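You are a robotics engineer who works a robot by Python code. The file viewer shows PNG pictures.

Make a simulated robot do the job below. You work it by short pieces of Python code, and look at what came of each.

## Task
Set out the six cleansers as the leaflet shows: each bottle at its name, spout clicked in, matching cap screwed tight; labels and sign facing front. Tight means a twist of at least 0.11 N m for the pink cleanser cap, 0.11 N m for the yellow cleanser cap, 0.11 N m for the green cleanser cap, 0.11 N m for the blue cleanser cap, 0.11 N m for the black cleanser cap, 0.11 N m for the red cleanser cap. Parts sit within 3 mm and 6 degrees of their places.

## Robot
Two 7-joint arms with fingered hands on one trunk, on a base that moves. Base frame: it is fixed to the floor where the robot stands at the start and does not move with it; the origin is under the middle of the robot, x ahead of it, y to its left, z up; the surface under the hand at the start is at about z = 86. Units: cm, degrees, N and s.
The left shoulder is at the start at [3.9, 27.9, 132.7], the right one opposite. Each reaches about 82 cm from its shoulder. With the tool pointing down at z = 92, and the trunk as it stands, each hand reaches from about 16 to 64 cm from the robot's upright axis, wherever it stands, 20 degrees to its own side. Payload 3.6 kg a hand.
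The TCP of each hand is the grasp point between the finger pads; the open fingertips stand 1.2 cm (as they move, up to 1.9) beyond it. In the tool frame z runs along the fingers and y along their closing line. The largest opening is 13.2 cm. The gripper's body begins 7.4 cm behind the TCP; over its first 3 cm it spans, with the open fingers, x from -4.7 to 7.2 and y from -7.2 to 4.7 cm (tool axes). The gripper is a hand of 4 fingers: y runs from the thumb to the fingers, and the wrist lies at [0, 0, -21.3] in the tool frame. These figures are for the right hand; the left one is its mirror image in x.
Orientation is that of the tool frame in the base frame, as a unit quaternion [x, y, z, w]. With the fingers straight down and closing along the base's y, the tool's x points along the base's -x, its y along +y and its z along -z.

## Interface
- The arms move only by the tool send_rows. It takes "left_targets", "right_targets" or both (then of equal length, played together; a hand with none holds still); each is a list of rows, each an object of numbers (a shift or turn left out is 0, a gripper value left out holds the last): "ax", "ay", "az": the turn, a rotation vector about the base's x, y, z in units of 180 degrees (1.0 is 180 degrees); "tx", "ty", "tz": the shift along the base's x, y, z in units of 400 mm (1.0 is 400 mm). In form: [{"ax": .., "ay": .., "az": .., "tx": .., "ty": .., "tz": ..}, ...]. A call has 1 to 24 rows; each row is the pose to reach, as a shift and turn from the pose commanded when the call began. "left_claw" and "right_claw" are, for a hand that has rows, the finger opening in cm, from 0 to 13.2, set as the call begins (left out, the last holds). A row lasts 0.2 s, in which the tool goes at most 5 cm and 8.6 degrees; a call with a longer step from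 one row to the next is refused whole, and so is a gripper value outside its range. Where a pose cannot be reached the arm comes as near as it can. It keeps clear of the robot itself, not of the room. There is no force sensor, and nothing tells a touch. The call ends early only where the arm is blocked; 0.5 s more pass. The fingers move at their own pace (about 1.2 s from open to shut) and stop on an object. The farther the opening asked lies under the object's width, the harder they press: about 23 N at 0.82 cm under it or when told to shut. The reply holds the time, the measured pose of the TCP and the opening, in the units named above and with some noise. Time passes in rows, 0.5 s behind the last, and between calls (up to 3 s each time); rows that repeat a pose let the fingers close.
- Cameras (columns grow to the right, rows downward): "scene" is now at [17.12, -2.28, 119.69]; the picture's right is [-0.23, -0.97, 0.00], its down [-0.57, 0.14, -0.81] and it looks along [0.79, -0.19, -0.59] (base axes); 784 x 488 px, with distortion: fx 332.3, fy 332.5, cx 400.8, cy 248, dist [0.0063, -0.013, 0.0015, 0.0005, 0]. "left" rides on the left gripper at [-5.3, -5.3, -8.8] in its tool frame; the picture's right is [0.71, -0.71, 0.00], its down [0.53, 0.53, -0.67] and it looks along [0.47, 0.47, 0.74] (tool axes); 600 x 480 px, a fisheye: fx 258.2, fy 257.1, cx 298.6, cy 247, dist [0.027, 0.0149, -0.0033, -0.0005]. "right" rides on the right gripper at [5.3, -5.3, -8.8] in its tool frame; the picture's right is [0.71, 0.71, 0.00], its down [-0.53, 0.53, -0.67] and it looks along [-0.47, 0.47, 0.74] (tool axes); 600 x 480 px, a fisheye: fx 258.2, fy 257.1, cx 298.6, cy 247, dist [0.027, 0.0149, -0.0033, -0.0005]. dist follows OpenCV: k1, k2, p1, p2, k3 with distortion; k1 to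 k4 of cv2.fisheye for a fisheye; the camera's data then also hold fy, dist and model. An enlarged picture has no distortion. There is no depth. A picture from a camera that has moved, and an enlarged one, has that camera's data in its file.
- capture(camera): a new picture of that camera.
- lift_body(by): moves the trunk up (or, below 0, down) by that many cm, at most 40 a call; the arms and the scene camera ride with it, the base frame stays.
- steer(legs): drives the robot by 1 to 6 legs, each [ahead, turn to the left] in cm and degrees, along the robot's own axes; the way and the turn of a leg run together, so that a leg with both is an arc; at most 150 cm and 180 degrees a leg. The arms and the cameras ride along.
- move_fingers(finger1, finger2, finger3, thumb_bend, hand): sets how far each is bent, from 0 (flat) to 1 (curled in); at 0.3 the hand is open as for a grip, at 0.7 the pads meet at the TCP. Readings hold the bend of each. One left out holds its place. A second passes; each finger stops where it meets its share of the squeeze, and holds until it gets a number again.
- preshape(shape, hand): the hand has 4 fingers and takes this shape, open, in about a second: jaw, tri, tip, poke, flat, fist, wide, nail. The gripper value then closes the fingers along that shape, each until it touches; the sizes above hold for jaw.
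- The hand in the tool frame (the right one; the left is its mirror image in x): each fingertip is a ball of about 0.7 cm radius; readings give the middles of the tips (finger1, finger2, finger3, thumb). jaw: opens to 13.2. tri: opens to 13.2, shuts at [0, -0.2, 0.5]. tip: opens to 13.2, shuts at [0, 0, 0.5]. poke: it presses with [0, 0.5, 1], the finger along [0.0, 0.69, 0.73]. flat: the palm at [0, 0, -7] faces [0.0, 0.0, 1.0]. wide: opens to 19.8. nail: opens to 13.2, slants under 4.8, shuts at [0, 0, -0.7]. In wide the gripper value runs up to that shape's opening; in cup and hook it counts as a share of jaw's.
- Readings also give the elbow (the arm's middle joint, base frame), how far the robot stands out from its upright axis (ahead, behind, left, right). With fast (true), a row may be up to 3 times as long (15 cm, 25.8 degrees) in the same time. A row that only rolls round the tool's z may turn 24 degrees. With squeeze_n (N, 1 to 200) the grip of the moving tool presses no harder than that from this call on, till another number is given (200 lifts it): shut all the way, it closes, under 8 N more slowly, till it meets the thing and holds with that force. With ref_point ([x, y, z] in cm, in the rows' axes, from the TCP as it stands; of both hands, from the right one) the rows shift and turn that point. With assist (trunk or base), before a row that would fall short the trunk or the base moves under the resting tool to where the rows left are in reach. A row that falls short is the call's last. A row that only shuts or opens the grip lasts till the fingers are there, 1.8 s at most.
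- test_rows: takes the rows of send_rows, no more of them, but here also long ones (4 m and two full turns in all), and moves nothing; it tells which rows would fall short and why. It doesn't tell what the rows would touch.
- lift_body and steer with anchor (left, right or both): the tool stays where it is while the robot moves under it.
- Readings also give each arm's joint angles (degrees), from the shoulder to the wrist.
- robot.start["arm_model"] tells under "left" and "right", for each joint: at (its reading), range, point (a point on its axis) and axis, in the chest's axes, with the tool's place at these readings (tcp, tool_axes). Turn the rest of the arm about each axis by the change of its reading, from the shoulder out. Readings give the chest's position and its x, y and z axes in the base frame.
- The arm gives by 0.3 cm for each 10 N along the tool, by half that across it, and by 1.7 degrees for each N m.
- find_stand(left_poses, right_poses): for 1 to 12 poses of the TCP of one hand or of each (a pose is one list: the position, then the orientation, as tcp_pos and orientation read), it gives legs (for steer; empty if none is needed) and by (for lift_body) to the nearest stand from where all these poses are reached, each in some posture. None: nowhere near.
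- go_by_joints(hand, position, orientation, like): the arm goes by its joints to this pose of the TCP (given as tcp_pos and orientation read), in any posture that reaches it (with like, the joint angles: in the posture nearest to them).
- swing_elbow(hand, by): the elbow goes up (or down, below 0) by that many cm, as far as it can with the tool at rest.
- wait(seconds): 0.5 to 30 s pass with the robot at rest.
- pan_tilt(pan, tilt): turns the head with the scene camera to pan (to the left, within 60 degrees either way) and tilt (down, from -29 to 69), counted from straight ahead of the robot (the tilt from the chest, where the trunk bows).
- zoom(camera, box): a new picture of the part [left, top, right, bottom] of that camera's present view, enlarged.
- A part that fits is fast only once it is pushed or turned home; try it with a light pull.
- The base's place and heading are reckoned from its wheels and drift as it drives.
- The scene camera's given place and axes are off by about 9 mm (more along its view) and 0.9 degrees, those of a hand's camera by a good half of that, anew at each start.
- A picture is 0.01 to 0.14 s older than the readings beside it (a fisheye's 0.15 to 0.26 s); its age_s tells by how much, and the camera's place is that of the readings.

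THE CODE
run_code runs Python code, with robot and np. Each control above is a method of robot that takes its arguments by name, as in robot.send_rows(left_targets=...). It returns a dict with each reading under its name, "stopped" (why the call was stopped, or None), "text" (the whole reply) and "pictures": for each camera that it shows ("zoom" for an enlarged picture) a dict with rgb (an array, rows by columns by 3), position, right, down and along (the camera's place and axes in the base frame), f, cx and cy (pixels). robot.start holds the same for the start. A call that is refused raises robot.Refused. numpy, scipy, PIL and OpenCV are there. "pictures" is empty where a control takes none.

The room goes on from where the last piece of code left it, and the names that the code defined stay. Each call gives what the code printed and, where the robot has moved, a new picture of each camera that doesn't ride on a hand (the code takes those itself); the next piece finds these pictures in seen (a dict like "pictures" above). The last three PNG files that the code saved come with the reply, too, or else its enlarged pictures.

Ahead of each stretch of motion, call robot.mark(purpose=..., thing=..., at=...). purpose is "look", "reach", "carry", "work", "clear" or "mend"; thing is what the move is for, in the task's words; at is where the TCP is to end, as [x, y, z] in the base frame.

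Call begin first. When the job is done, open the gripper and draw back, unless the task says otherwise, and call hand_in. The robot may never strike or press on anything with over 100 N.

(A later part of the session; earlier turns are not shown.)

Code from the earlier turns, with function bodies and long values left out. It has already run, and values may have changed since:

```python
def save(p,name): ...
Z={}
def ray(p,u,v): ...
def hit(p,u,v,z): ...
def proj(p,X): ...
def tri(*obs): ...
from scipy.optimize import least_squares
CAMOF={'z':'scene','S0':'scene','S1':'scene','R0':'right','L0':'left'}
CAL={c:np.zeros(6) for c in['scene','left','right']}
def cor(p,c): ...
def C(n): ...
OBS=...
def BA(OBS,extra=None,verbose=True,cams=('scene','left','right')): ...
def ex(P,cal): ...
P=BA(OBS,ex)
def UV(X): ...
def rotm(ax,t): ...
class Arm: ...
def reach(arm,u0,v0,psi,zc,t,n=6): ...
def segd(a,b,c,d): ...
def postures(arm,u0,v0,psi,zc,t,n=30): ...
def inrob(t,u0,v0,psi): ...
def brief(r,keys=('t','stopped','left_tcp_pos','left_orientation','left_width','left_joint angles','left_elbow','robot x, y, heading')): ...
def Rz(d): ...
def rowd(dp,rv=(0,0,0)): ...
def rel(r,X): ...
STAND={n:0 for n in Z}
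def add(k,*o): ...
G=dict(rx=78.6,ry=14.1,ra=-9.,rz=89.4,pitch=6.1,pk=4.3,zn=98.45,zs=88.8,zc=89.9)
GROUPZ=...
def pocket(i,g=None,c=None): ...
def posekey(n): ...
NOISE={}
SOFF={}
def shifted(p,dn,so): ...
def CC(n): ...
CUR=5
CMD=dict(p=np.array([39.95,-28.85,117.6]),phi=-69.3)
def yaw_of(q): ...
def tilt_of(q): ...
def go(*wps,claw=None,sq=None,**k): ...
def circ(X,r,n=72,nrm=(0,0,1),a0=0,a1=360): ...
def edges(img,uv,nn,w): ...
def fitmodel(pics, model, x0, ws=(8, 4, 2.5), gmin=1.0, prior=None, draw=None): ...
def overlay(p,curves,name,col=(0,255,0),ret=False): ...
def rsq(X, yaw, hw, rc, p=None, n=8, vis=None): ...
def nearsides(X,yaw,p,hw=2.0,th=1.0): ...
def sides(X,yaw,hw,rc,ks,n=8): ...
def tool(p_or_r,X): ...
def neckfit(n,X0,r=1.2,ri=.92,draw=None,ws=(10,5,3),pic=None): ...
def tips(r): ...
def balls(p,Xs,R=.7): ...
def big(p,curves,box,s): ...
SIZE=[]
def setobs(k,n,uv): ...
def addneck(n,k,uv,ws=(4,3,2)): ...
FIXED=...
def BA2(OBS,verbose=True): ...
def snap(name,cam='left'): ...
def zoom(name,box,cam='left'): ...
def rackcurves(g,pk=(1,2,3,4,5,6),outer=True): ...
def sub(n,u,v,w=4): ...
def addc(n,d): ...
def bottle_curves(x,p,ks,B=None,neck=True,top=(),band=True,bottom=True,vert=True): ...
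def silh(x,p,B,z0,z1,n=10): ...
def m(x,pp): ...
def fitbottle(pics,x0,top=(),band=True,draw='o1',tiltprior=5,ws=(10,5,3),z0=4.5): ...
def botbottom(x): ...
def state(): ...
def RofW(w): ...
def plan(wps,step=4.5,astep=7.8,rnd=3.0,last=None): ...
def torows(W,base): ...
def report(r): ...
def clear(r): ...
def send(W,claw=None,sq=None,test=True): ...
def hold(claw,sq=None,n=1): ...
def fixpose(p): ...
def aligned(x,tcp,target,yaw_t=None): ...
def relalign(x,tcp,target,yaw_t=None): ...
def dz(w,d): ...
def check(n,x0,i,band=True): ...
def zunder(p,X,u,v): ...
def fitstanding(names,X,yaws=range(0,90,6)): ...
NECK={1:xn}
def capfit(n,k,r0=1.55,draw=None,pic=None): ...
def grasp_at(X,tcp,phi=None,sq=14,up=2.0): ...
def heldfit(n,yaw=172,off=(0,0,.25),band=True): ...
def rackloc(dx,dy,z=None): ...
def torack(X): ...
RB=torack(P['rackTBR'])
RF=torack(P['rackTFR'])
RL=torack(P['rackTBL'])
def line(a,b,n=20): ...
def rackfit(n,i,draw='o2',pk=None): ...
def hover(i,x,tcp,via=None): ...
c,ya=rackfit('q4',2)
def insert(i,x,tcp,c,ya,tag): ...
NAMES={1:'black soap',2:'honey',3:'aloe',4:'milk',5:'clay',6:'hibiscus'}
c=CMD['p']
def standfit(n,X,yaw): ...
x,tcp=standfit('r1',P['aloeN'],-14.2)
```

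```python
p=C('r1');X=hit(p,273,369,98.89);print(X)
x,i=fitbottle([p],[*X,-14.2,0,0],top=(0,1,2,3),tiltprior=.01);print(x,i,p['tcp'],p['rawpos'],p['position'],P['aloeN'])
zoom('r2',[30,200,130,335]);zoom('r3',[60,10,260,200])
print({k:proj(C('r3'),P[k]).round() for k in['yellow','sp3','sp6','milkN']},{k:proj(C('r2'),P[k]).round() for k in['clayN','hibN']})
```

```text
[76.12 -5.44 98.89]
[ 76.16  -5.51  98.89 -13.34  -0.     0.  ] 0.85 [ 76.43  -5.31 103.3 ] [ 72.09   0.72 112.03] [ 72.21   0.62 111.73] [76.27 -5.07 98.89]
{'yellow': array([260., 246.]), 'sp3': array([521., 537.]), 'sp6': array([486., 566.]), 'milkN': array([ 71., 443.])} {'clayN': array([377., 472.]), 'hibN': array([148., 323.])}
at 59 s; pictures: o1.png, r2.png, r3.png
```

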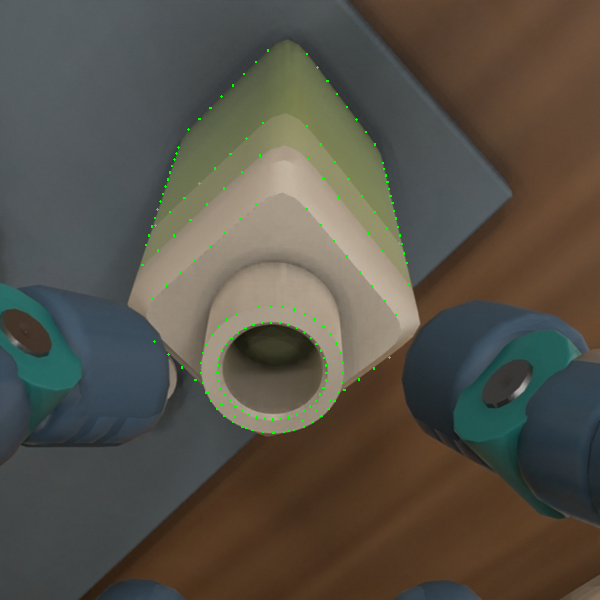

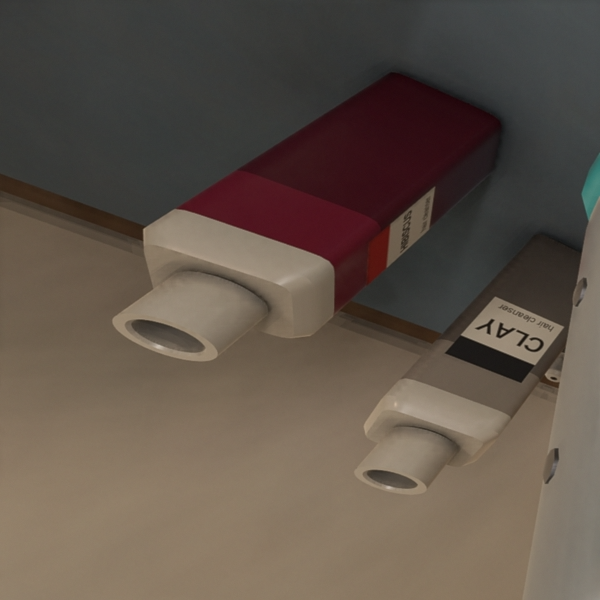

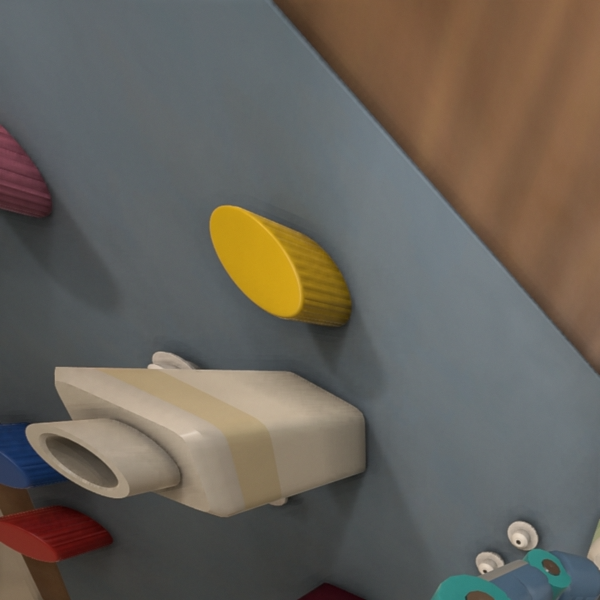

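```python
setobs('aloeN','r1',proj(p,x[:3]));SIZE.append(('r1','aloeN',np.linalg.norm(x[:3]-p['position'])/1.2))
setobs('sp3','r3',(521,542));setobs('sp6','r3',(486,570))
P_y=P['yellow'].copy();P['yellow']=hit(C('r3'),255,263,G['zc']);x_,i,uv=capfit('r3','yellow');print(x_,i,uv);setobs('yellow','r3',uv);P['yellow']=P_y
print(addneck('r3','milkN',(78,458),ws=(8,4,2)),addneck('r2','hibN',(165,336),ws=(8,4,2)),addneck('r2','clayN',(390,480),ws=(8,4,2)))
import inspect
src=open('/dev/null').read()
BA2(OBS,False);print(NOISE[posekey('r1')])
p=C('r1');x,i=fitbottle([p],x,top=(0,1,2,3),tiltprior=.01,draw=None);print(x,i,p['tcp'],x[:3]-p['tcp'])
```

```text
[55.77 -6.56  1.59] 0.94 [257.88 264.95]
(array([ 56.59, -13.58,  98.93]), 0.85) (array([ 58.39, -29.97,  98.92]), 0.9) (array([ 62.95, -43.14,  96.86]), 0.6)
{'scene': array([ 0.83, -0.37,  0.7 , -0.4 ,  0.8 , -0.38]), 'left': array([ 0.23, -0.03,  0.29, -0.02, -0.29,  0.06]), 'right': array([-0.1 ,  0.45, -0.01, -0.17, -0.65, -0.37])} 
sd left [0.07 0.1  0.11 0.06 0.09 0.09] cost 144.2 625
{'rx': 78.61, 'ry': 15.031, 'ra': -8.257, 'rz': 89.749, 'pitch': 6.212, 'pk': 4.352, 'zn': 98.948, 'zs': 89.227, 'zc': 90.275, 'rn': 1.201} {0: array([ 0.18, -0.15,  0.67])}
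p5BL [81.97 23.02 89.75] [('i3', 3.6)]
[ 0.01  0.18 -0.01 -0.04 -0.04 -0.8 ]
[ 76.2   -5.34  98.93 -13.5   -0.     0.  ] 0.84 [ 76.43  -5.31 103.3 ] [-0.23 -0.03 -4.38]
at 59 s; pictures: none, as the robot has not moved
```

```python
OBS['clayN']=[o for o in OBS['clayN'] if o[0]!='r2'];SIZE[:]=[s for s in SIZE if s[:2]!=('r2','clayN')];setobs('clayN','r2',(390,480))
def BA2(OBS,verbose=True):
    cams=['scene','left','right'];gk=list(G);free=[k for k in OBS if not(k[0]=='p' and k[1].isdigit())]
    pk=sorted({posekey(n) for k in OBS for n,_,_ in OBS[k]});st=sorted({STAND.get(n,CUR) for k in OBS for n,_,_ in OBS[k]}-{CUR})
    X0=[]
    for k in free:
        if k in P: X=P[k]
        elif k in GROUPZ: n,u,v=OBS[k][0];X=hit(CC(n),u,v,G[GROUPZ[k]])
        else: X=tri(*[(CC(n),u,v) for n,u,v in OBS[k]])[0]
        X0.append(X)
    x0=np.concatenate([CAL[c] for c in cams]+[[G[k] for k in gk]]+[NOISE.get(k,np.zeros(6)) for k in pk]+[SOFF.get(s,np.zeros(3)) for s in st]+X0)
    by={}
    for k in OBS:
        for n,u,v in OBS[k]: by.setdefault(n,[]).append((k,u,v))
    def unpack(x):
        i=0;cal={}
        for c in cams: cal[c]=x[i:i+6];i+=6
        g=dict(zip(gk,x[i:i+len(gk)]));i+=len(gk);no={};so={}
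        for k in pk: no[k]=x[i:i+6];i+=6
        for s in st: so[s]=x[i:i+3];i+=3
        Q=dict(zip(free,x[i:].reshape(-1,3)))
        for k in OBS:
            if k not in Q: Q[k]=pocket(int(k[1]),g,k[2:])
        return cal,g,no,so,Q
    PK={n:posekey(n) for n in by}
    def res(x):
        cal,g,no,so,Q=unpack(x);r=[];pc={}
        for n,l in by.items():
            p=pc[n]=cor(shifted(Z[n],no[PK[n]],so.get(STAND.get(n,CUR),np.zeros(3))),cal[CAMOF[n]])
            r.append(((proj(p,[Q[k] for k,_,_ in l]).reshape(-1,2)-[(u,v) for _,u,v in l])/(0.8+p['f']*0.0003)).ravel())
        r.append([(np.linalg.norm(Q[k]-pc[n]['position'])/(d*g['rn'])-1)/(.002+.0002*d) for n,k,d in SIZE])
        for n,X,uv,sg in FIXED: r.append((proj(pc[n],X)-uv)/sg)
        for c in cams:
            s=1 if c=='scene' else .55
            r+=[cal[c][:3]/(s*np.array([.5,.5,.8])),cal[c][3:]/(s*.55)]
        for k in pk: r.append(no[k]/([.09,.09,.09,.1,.1,.1] if k[0]=='scene' else [.13,.13,.11,.18,.18,.4]))
        for s in st: r.append(so[s]/[1,1,.7])
        r.append([(Q[k][2]-g[GROUPZ[k]])/.02 for k in free if k in GROUPZ])
        return np.concatenate(r)
    s=least_squares(res,x0,loss='soft_l1',max_nfev=40)
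    cal,g,no,so,Q=unpack(s.x);CAL.update(cal);G.update({k:float(v) for k,v in g.items()});NOISE.update(no);SOFF.update(so);P.update(Q)
    cov=np.linalg.pinv(s.jac.T@s.jac);sd=np.sqrt(np.diag(cov))
    print(CAL,'\nsd left',sd[6:12],'cost',round(s.cost,1),len(s.fun));print({k:round(v,3) for k,v in G.items()},SOFF)
    for k in OBS:
        e=[(n,round(float(np.linalg.norm(proj(CC(n),P[k])-[u,v])),1)) for n,u,v in OBS[k]]
        if (verbose and k in free) or max(x[1] for x in e)>3.5: print(k,P[k],[x for x in e if x[1]>2])
BA2(OBS,False)
for n in['i1','k1','l1','m1','n1','p1','r1']: print(n,NOISE[posekey(n)])
RB=torack(P['rackTBR']);RF=torack(P['rackTFR']);RL=torack(P['rackTBL'])
p=C('r1');x,i=fitbottle([p],x,top=(0,1,2,3),tiltprior=.01,draw=None);print(x,i,p['tcp'],x[:3]-p['tcp'])
r=grasp_at(x[:3]-[0,0,.25],p['tcp'],sq=18)
x,tcp=heldfit('r4',yaw=x[3])
```

```text
{'scene': array([ 0.81, -0.37,  0.71, -0.4 ,  0.78, -0.4 ]), 'left': array([ 0.22, -0.02,  0.3 ,  0.  , -0.24,  0.04]), 'right': array([-0.09,  0.45,  0.02, -0.11, -0.53, -0.33])} 
sd left [0.09 0.1  0.12 0.09 0.14 0.14] cost 111.4 624
{'rx': 78.614, 'ry': 15.054, 'ra': -8.23, 'rz': 89.73, 'pitch': 6.203, 'pk': 4.347, 'zn': 98.952, 'zs': 89.228, 'zc': 90.271, 'rn': 1.2} {0: array([ 0.17, -0.17,  0.66])}
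p5BL [81.97 23.03 89.73] [('i3', 3.6)]
i1 [-0.05  0.12 -0.03 -0.05  0.05 -0.08]
k1 [-0.06 -0.17  0.25  0.08  0.06 -0.16]
l1 [ 0.09  0.05 -0.05 -0.08 -0.04 -0.07]
m1 [-0.02  0.14 -0.03 -0.03  0.02  0.16]
n1 [-0.03 -0.06 -0.09 -0.04 -0.04  0.  ]
p1 [ 0.02 -0.13  0.01 -0.1  -0.05  0.1 ]
r1 [ 0.01  0.21 -0.02 -0.08 -0.06 -0.91]
[ 76.2   -5.35  98.92 -13.44  -0.01   0.  ] 0.84 [ 76.43  -5.31 103.3 ] [-0.22 -0.04 -4.38]
Traceback (most recent call last):
  File "code62", line 52, in <module>
    r=grasp_at(x[:3]-[0,0,.25],p['tcp'],sq=18)
  File "code55", line 5, in grasp_at
    go(dz(w,up),w,last=.25);r=hold(0,sq);print(r['left_fingertips']);return r
    ~~^^^^^^^^^^^^^^^^^^^^^
  File "code29", line 40, in go
    def go(*wps,claw=None,sq=None,**k): return send(plan(wps,**k),claw,sq)
                                               ~~~~^^^^^^^^^^^^^^^^^^^^^^^
  File "code46", line 34, in send
    if not t.startswith('every row'): raise RuntimeError(t)
                                      ^^^^^^^^^^^^^^^^^^^^^
RuntimeError: left hand would fall short: row 2, 3 (row 2: joint 1, 2 at its end (1 is at the shoulder); short by 0.8 cm and 0.0 degrees; another posture of the arm reaches the last pose; with assist the robot looks for a place from which the rows are in reach)
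left fingertips at the last pose, as now bent (base frame): [[73.3, -4.7, 98.1], [75.7, -8.0, 98.1], [79.0, -5.6, 98.1], [76.6, -2.2, 98.1]]
at 59 s; pictures: scene
```

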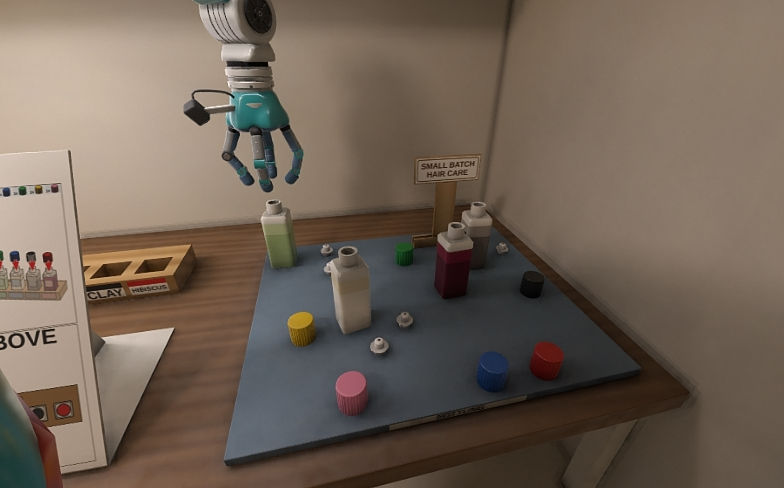

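```python
robot.mark(purpose='reach',thing='aloe bottle',at=[76.1,-5.1,98.65])
r=robot.swing_elbow(hand='left',by=-8);report(r)
print(robot.test_rows(left_targets=[rowd([0,0,-4.7])])['text'][:300])
```

```text
t 60.4 stop None cmd [ 76.3   -5.05 103.3  171.     0.     0.  ] err [ 0.04 -0.17  0.  ] rot [ 0.24  0.1  -0.29] w 4.61 
   q [-65.3, 132.0, 19.4, 86.6, -47.1, 44.7, 139.5] elb [63.31, 12.06, 143.83] clr 24.1
left hand would fall short: row 1 (row 1: joint 1, 2 at its end (1 is at the shoulder); short by 1.9 cm and 0.0 degrees; another posture of the arm reaches the last pose; with assist the robot looks for a place from which the rows are in reach)
left fingertips at the last pose, as now bent (base fra
at 60 s; pictures: scene
```

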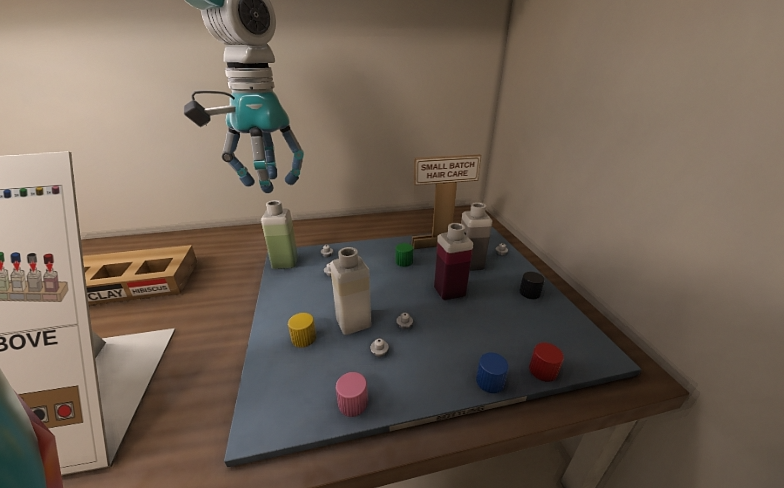

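```python
x,tcp=standfit('r5',x[:3]+[0,0,0],-13.5)
d=x[:3]-[0,0,.25]-tcp;print(d)
w=state();w[:2]+=d[:2]
print(robot.test_rows(left_targets=torows([w],state()))['text'][:200])
```

```text
stand [ 76.29  -5.27  99.04 -14.47  -0.03  -0.07] 0.84 tcp [ 76.46  -5.31 103.32] d [-0.17  0.04 -4.28]
[-0.17  0.04 -4.53]
every row is in reach
left fingertips at the last pose, as now bent (base frame): [[73.3, -4.6, 102.8], [75.7, -8.0, 102.8], [79.1, -5.5, 102.8], [76.7, -2.1, 102.8]]
at 60 s; pictures: scene, r5.png, o1.png
```

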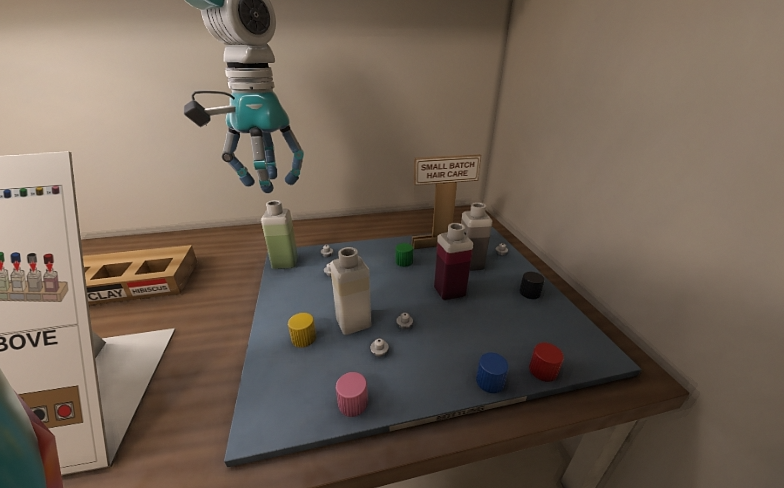

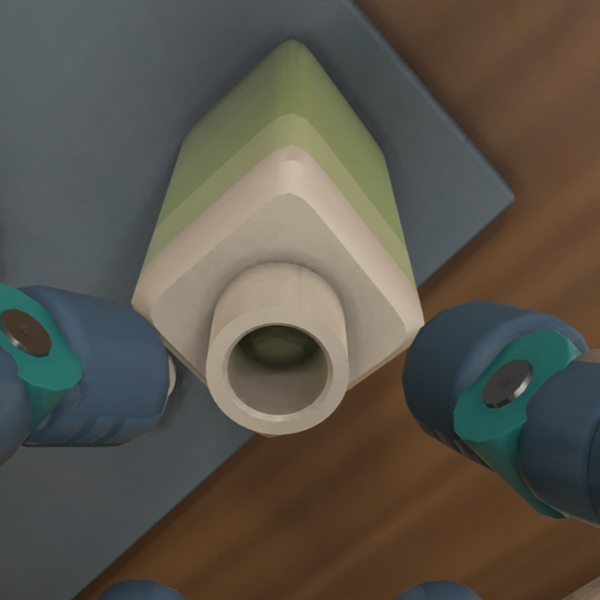

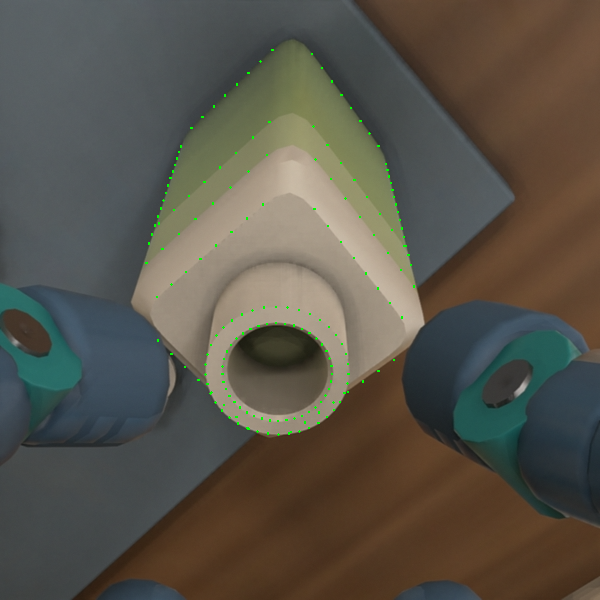

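```python
def lift(by,**k):
    r=robot.lift_body(by=by,**k)
    if not k: CMD['p']=CMD['p']+[0,0,by]
    report(r);print('chest',r['chest position']);return r
lift(-4.55)
r=hold(0,18);print(r['left_fingertips'])
x,tcp=heldfit('r6',yaw=-14)
```

```text
t 61.6 stop None cmd [ 76.3   -5.05  98.75 171.     0.     0.  ] err [ 0.19 -0.14 -0.11] rot [ 0.13  0.22 -0.29] w 4.63 
   q [-59.3, 144.9, -0.5, 87.3, -19.1, 37.1, 121.2] elb [60.96, 6.67, 141.57] clr 22.0
chest [8.32, 6.08, 126.37]
t 63.9 stop None cmd [ 76.3   -5.05  98.75 171.     0.     0.  ] err [-0.03 -0.1   0.06] rot [ 0.25  0.21 -0.29] w 1.99 
   q [-59.1, 144.8, -0.7, 87.5, -19.3, 37.0, 121.3] elb [60.96, 6.67, 141.57] clr 22.0
[[-1.69, 0.01, 0.5], [-0.03, 1.47, 0.53], [1.5, 0.07, 0.34], [0.03, -1.59, 0.5]]
held [ 76.37  -5.15  99.19 -20.71   0.01  -0.12] 0.94 rel [0.02 0.15 0.4 ] foot [76.39 -5.15 87.39]
at 64 s; pictures: scene, r6.png, o1.png
```

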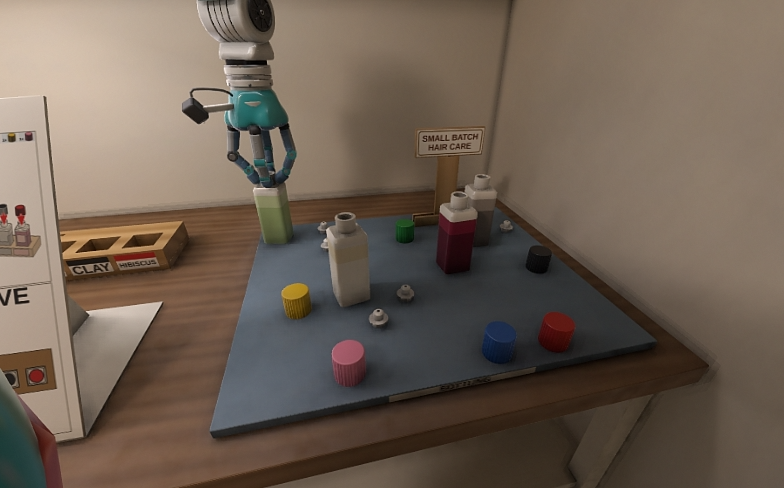

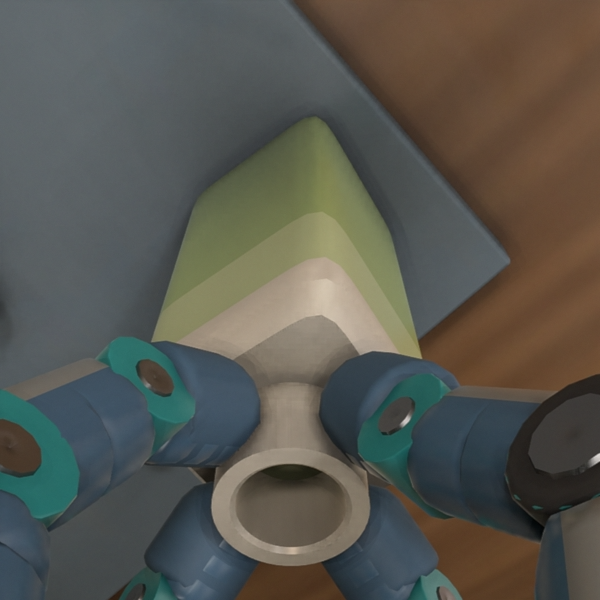

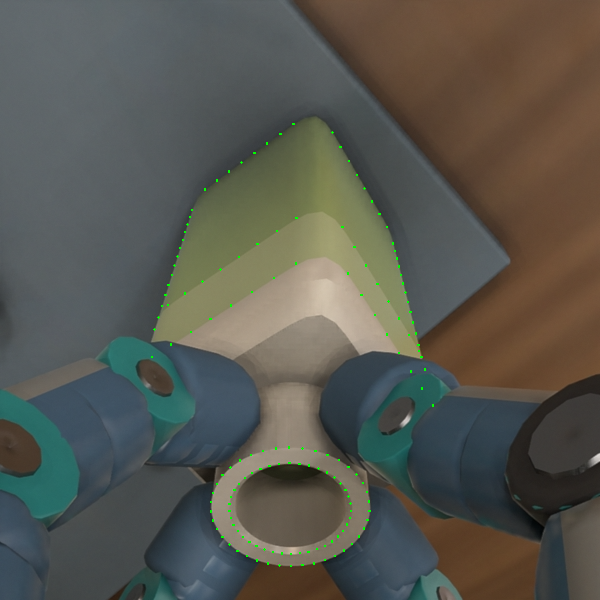

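```python
robot.mark(purpose='carry',thing='aloe bottle',at=list(pocket(3)+[0,0,9.1]))
lift(4.7)
def pretest(wps,n=24,**k):
    W=plan(wps,**k);idx=np.unique(np.linspace(0,len(W)-1,min(n,len(W))).round().astype(int))
    t=robot.test_rows(left_targets=torows(W[idx],state()))['text'];return t.split('\n')[0][:330],len(W)
pk=pocket(3)
path=[[77,2,105.5,120],[79.5,22,105.5,20],[pk[0]-.4,pk[1]-2.5,103.6,3.5],[pk[0],pk[1],102.5,3.5]]
print(pretest(path+[[pk[0],pk[1],98.5,3.5]]))
```

```text
t 65.1 stop None cmd [ 76.3   -5.05 103.45 171.     0.     0.  ] err [0.05 0.06 0.12] rot [ 0.02  0.23 -0.29] w 1.99 
   q [-59.4, 146.7, -2.4, 87.3, -14.9, 36.7, 118.2] elb [60.15, 5.83, 146.48] clr 25.1
chest [8.27, 6.41, 131.03]
('every row is in reach', 25)
at 65 s; pictures: scene
```

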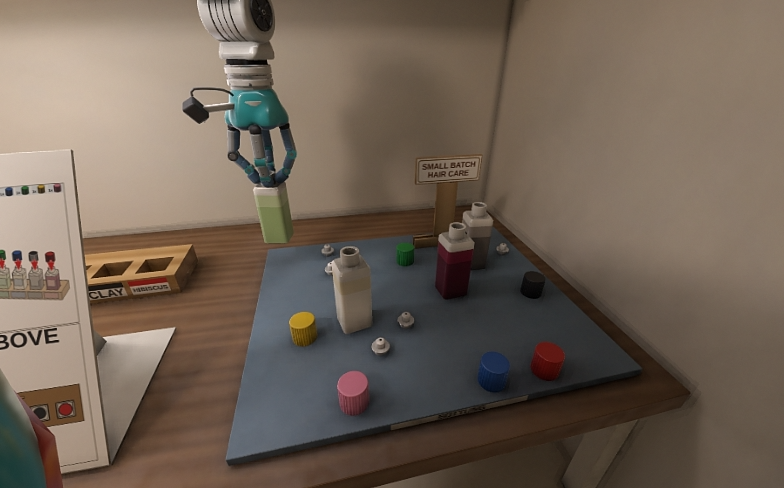

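```python
def go(*wps,claw=None,sq=None,**k):
    W=plan(wps,**k)
    if 24<len(W)<=27:
        W2=plan(wps,**{**k,'step':4.85,'astep':8.45})
        if len(W2)<=24: W=W2
    return send(W,claw,sq)
x,tcp=heldfit('r7',yaw=-20.7)
w=aligned(x,tcp,pocket(3)+[0,0,11.8+1.3],180+G['ra']);print(w)
r=go([77,2,105.5,120],[79.5,22,105.5,20],np.r_[w[:2]-[.4,2.5],w[2]+1.2,w[3:]],w,last=.25)
x,tcp=heldfit('s1',off=x[:3]*0+[0,0,.35]);zoom('s2',[200,20,400,220]);c,ya=rackfit('s2',3);print('foot-pocket',botbottom(x)-c,x[3]-180-ya)
```

```text
held [ 76.46  -4.95 103.94 -20.92   0.01  -0.35] 0.92 rel [0.03 0.15 0.4 ] foot [76.53 -4.95 92.14]
[ 81.28  33.62 102.43   3.69   0.08  -0.34]
t 71.1 stop None cmd [ 81.28  33.62 102.43   3.69   0.08  -0.34] err [ 0.24 -0.05 -0.12] rot [-0.06 -0.24 -0.02] w 2.04 
   q [26.7, 119.6, -113.6, 77.4, -7.2, 40.6, -105.4] elb [61.41, 26.44, 143.6] clr 19.7
held [ 81.51  33.51 102.7  171.18  -0.61   0.3 ] 0.87 rel [-0.01 -0.13  0.41] foot [81.45 33.38 90.9 ]
rack offset [-0.1  -0.13  0.07 -0.02] 0.93
foot-pocket [0.27 0.05 1.1 ] -0.5665126447121054
at 71 s; pictures: scene, o1.png, s2.png, o2.png
```

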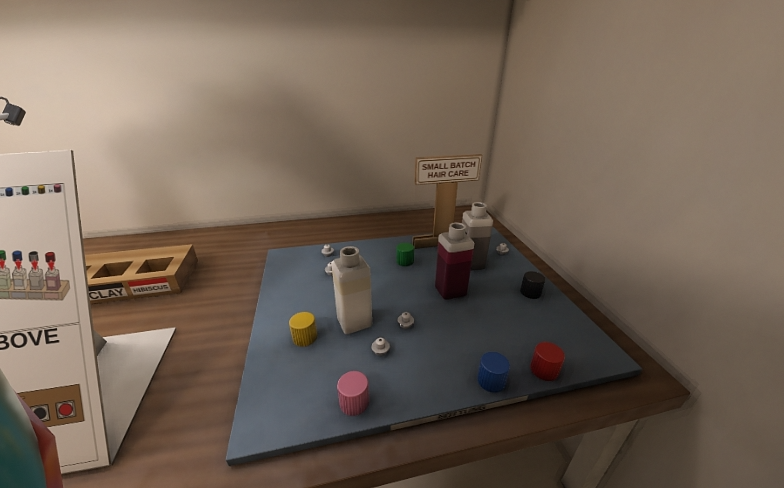

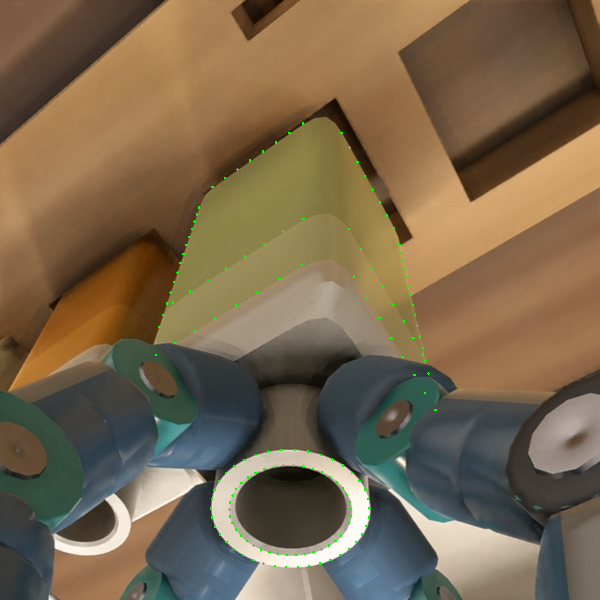

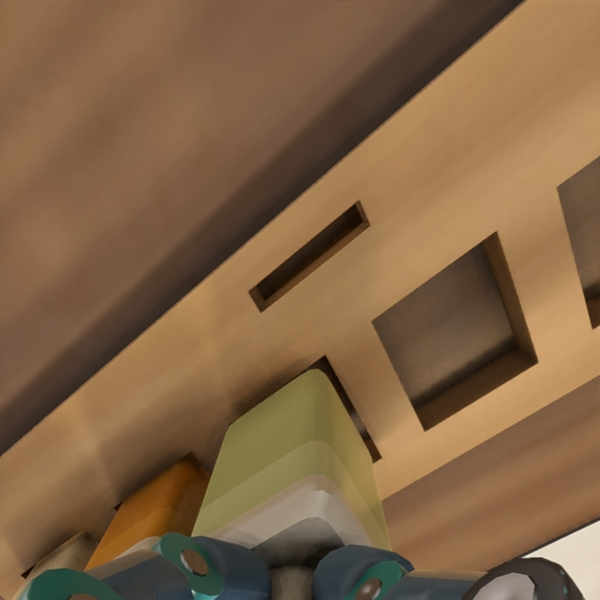

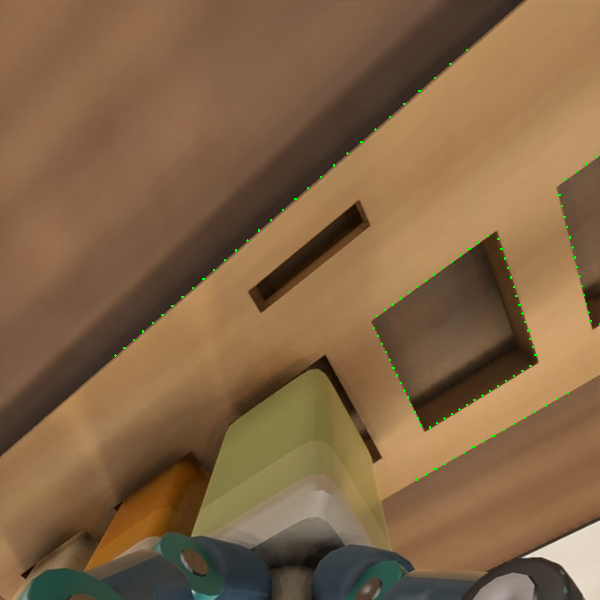

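```python
def insert(i,x,tcp,c,ya,tag):
    w=relalign(x,tcp,c+[0,0,11.8],180+ya);rel=(x[:3]-tcp)[2];off=c-pocket(i)
    r=send([dz(w,.8),dz(w,.45),dz(w,.1),dz(w,-.35),dz(w,-.85)])
    zoom(tag+'a',[235,90,365,280]);p=C(tag+'a');xn=neckfit(tag+'a',p['tcp']+(x[:3]-tcp))[0]
    print('neck',xn,'over rack',round(xn[2]-c[2],2),'slip',round((xn-p['tcp'])[2]-rel,2),'off',(xn-c)[:2])
    if xn[2]-c[2]>11.3: print('NOT IN');return False
    d=xn[2]-c[2]-9.22;w=state();w[:2]-=.5*(xn-c)[:2]
    send([dz(w,-d*.4),dz(w,-d*.78),dz(w,-d)])
    robot.mark(purpose='clear',thing=NAMES[i]+' bottle',at=[float(v) for v in CMD['p']+[0,0,6]])
    hold(4.2);zoom(tag+'b',[235,90,365,280]);p=C(tag+'b');xn,q,_,_=neckfit(tag+'b',c+[0,0,9.25],ws=(25,12,6,3),draw='o1');print('placed neck',xn,q,xn-c);NECK[i]=xn;return True
addc('s2',dict(slotBL=(248,292),slotFL=(261,312),slotFR=(370,225),slotBR=(360,200),p4BL=(372,321),p4BR=(498,232),p4FL=(425,431),p4FR=(538,362),p5BL=(556,187)))
if insert(3,x,tcp,c,ya,'s3'):
    c=CMD['p'];M=P['milkN']
    for mid in(10,40,70):
        print(mid,pretest([[c[0],c[1],104.5,CMD['phi']],[76,10,105.5,mid],[M[0],M[1],103.3,101],[M[0],M[1],98.6,101]]))
```

```text
t 72.6 stop None cmd [ 80.95  33.46 100.48   4.26   0.7   -0.63] err [-0.06 -0.03  0.  ] rot [-0.21 -0.04 -0.13] w 2.03 
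   q [26.4, 117.9, -114.3, 78.8, -6.3, 37.3, -105.1] elb [61.66, 26.25, 142.47] clr 18.1
neck [ 80.89  33.22 100.86] over rack 11.06 slip 0.01 off [-0.29 -0.12]
t 73.7 stop None cmd [81.1  33.52 98.64  4.26  0.7  -0.63] err [ 0.01 -0.05  0.03] rot [-0.21 -0.04 -0.13] w 2.04 
   q [26.4, 114.8, -116.1, 77.1, -2.6, 36.0, -107.6] elb [62.61, 25.78, 141.38] clr 17.3
t 74.8 stop None cmd [81.1  33.52 98.64  4.26  0.7  -0.63] err [-0.04 -0.14  0.15] rot [-0.21 -0.04 -0.13] w 4.18 
   q [26.4, 114.9, -116.1, 77.1, -2.7, 36.1, -107.6] elb [62.61, 25.78, 141.38] clr 17.3
placed neck [81.11 33.27 99.02] 0.89 [-0.07 -0.07  9.22]
10 ('every row is in reach', 21)
40 ('every row is in reach', 17)
70 ('every row is in reach', 19)
at 75 s; pictures: scene, s3a.png, s3b.png, o1.png
```

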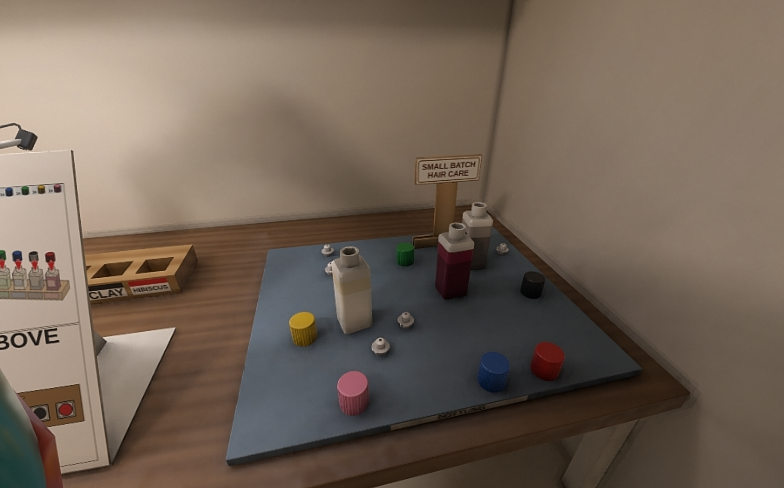

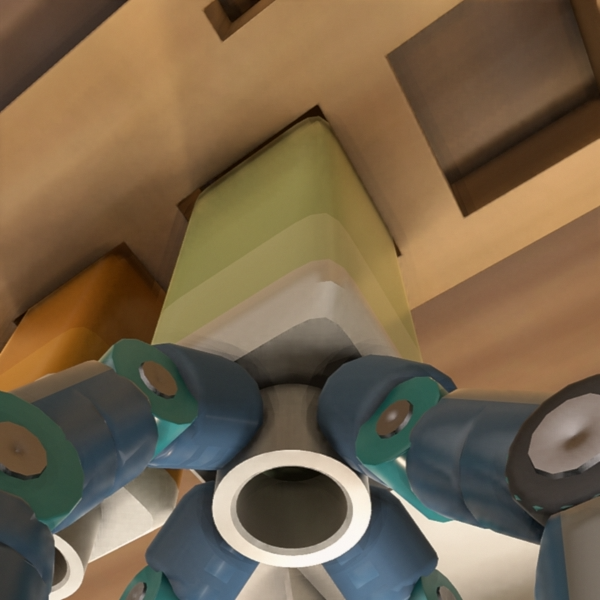

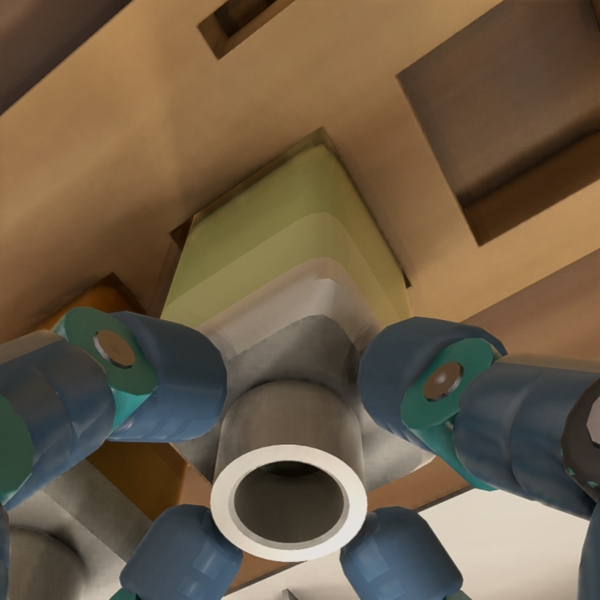

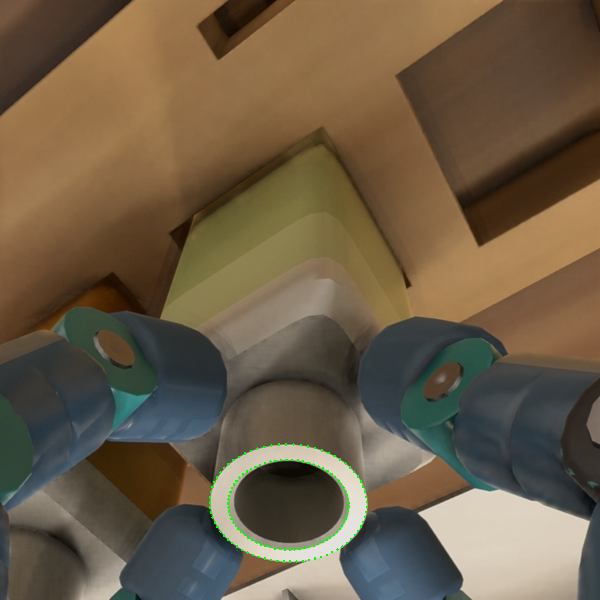

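```python
KEEP=.5
def relalign(x,tcp,target,yaw_t=None):
    w=aligned(x,tcp,target,yaw_t);w[:3]+=KEEP*(CMD['p']-tcp);return w
def grasp_at(X,tcp,phi=None,sq=14,up=2.0):
    w=state();w[:3]=np.array(X)+KEEP*(CMD['p']-tcp);w[4:]=0
    if phi is not None: w[3]=phi
    go(dz(w,up),w,last=.25);r=hold(0,sq);print(r['left_fingertips']);return r
def standfit(n,X,yaw):
    zoom(n,[235,100,365,260]);p=C(n);best=None
    for dx,dy in[(0,0),(.25,0),(-.25,0),(0,.25),(0,-.25),(.25,.25),(-.25,-.25),(.25,-.25),(-.25,.25)]:
        x,i=fitbottle([p],[X[0]+dx,X[1]+dy,G['zn'],yaw,0,0],top=(0,1,2,3),tiltprior=.01,ws=(12,6,3),draw=None)
        if best is None or i>best[1]: best=(x,i)
        if i>.8: break
    x,i=fitbottle([p],best[0],top=(0,1,2,3),tiltprior=.01,ws=(4,3));print('stand',x,i,'tcp',p['tcp'],'d',x[:3]-p['tcp']);return x,p['tcp']
robot.mark(purpose='reach',thing='milk bottle',at=[56.6,-12.9,98.7])
c=CMD['p'];M=P['milkN']
r=go([c[0],c[1],104.5,CMD['phi']],[76,10,105.5,25],[M[0],M[1],103.3,101],claw=4.6)
x,tcp=standfit('t1',M,-86);snap('L12')
```

```text
t 79.6 stop None cmd [ 56.43 -12.92 103.3  101.     0.     0.  ] err [-0.07 -0.   -0.05] rot [-0.   -0.   -0.04] w 4.58 
   q [-59.4, 146.2, 28.7, 115.0, -68.9, 37.2, 119.9] elb [59.87, 4.81, 146.95] clr 27.3
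stand [ 56.52 -12.99  98.96 -86.08  -0.     0.11] 0.8 tcp [ 56.51 -13.04 103.26] d [ 0.01  0.06 -4.29]
at 80 s; pictures: scene, t1.png, o1.png, L12.png
```

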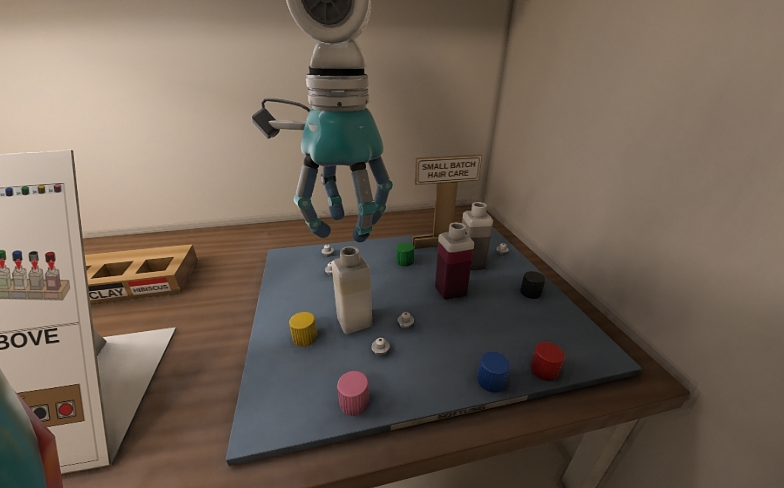

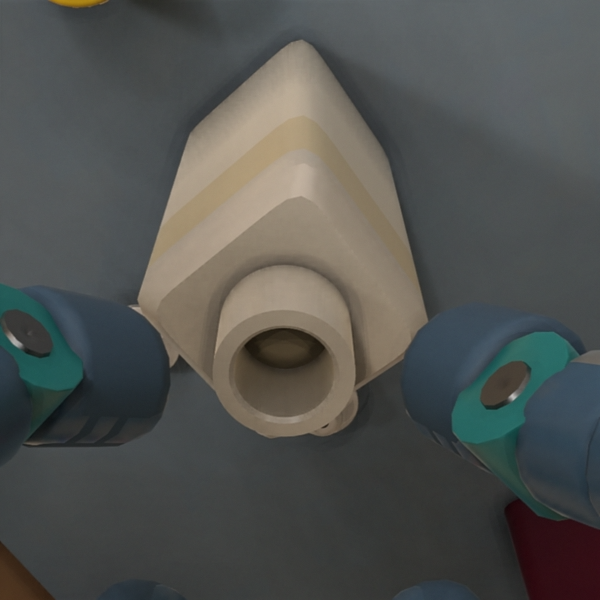

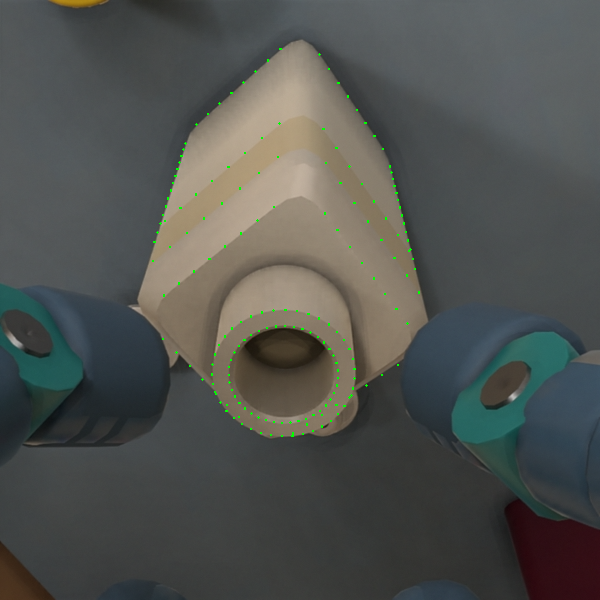

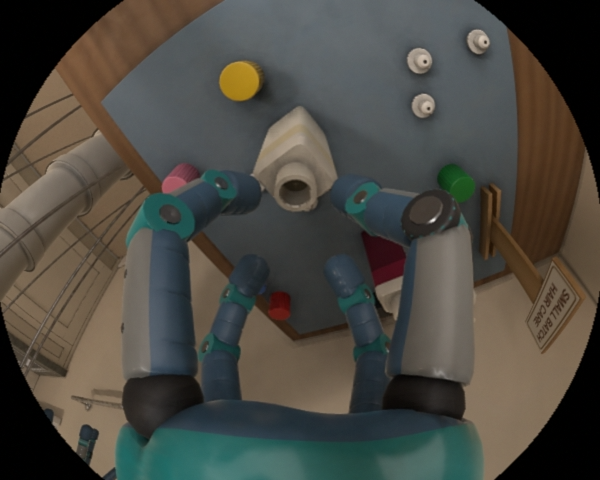

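```python
zoom('t2',[465,170,590,360]);zoom('t3',[395,20,500,125]);zoom('t4',[200,40,290,120])
r=grasp_at(x[:3]-[0,0,.25],tcp,sq=14)
x,tcp=heldfit('t5',yaw=-86)
for n in['t2','t3']: save(Z[n],n+'.png')
```

```text
Traceback (most recent call last):
  File "code70", line 3, in <module>
    r=grasp_at(x[:3]-[0,0,.25],tcp,sq=14)
  File "code69", line 8, in grasp_at
    go(dz(w,up),w,last=.25);r=hold(0,sq);print(r['left_fingertips']);return r
    ~~^^^^^^^^^^^^^^^^^^^^^
  File "code67", line 7, in go
    return send(W,claw,sq)
  File "code46", line 34, in send
    if not t.startswith('every row'): raise RuntimeError(t)
                                      ^^^^^^^^^^^^^^^^^^^^^
RuntimeError: left hand would fall short: row 2, 3 (row 2: joint 1, 2 at its end (1 is at the shoulder); short by 0.9 cm and 0.0 degrees; another posture of the arm reaches the last pose; with assist the robot looks for a place from which the rows are in reach)
left fingertips at the last pose, as now bent (base frame): [[56.0, -10.2, 98.2], [53.7, -13.6, 98.2], [57.1, -15.9, 98.2], [59.4, -12.5, 98.2]]
at 80 s; pictures: scene, t2.png, t3.png, t4.png
```

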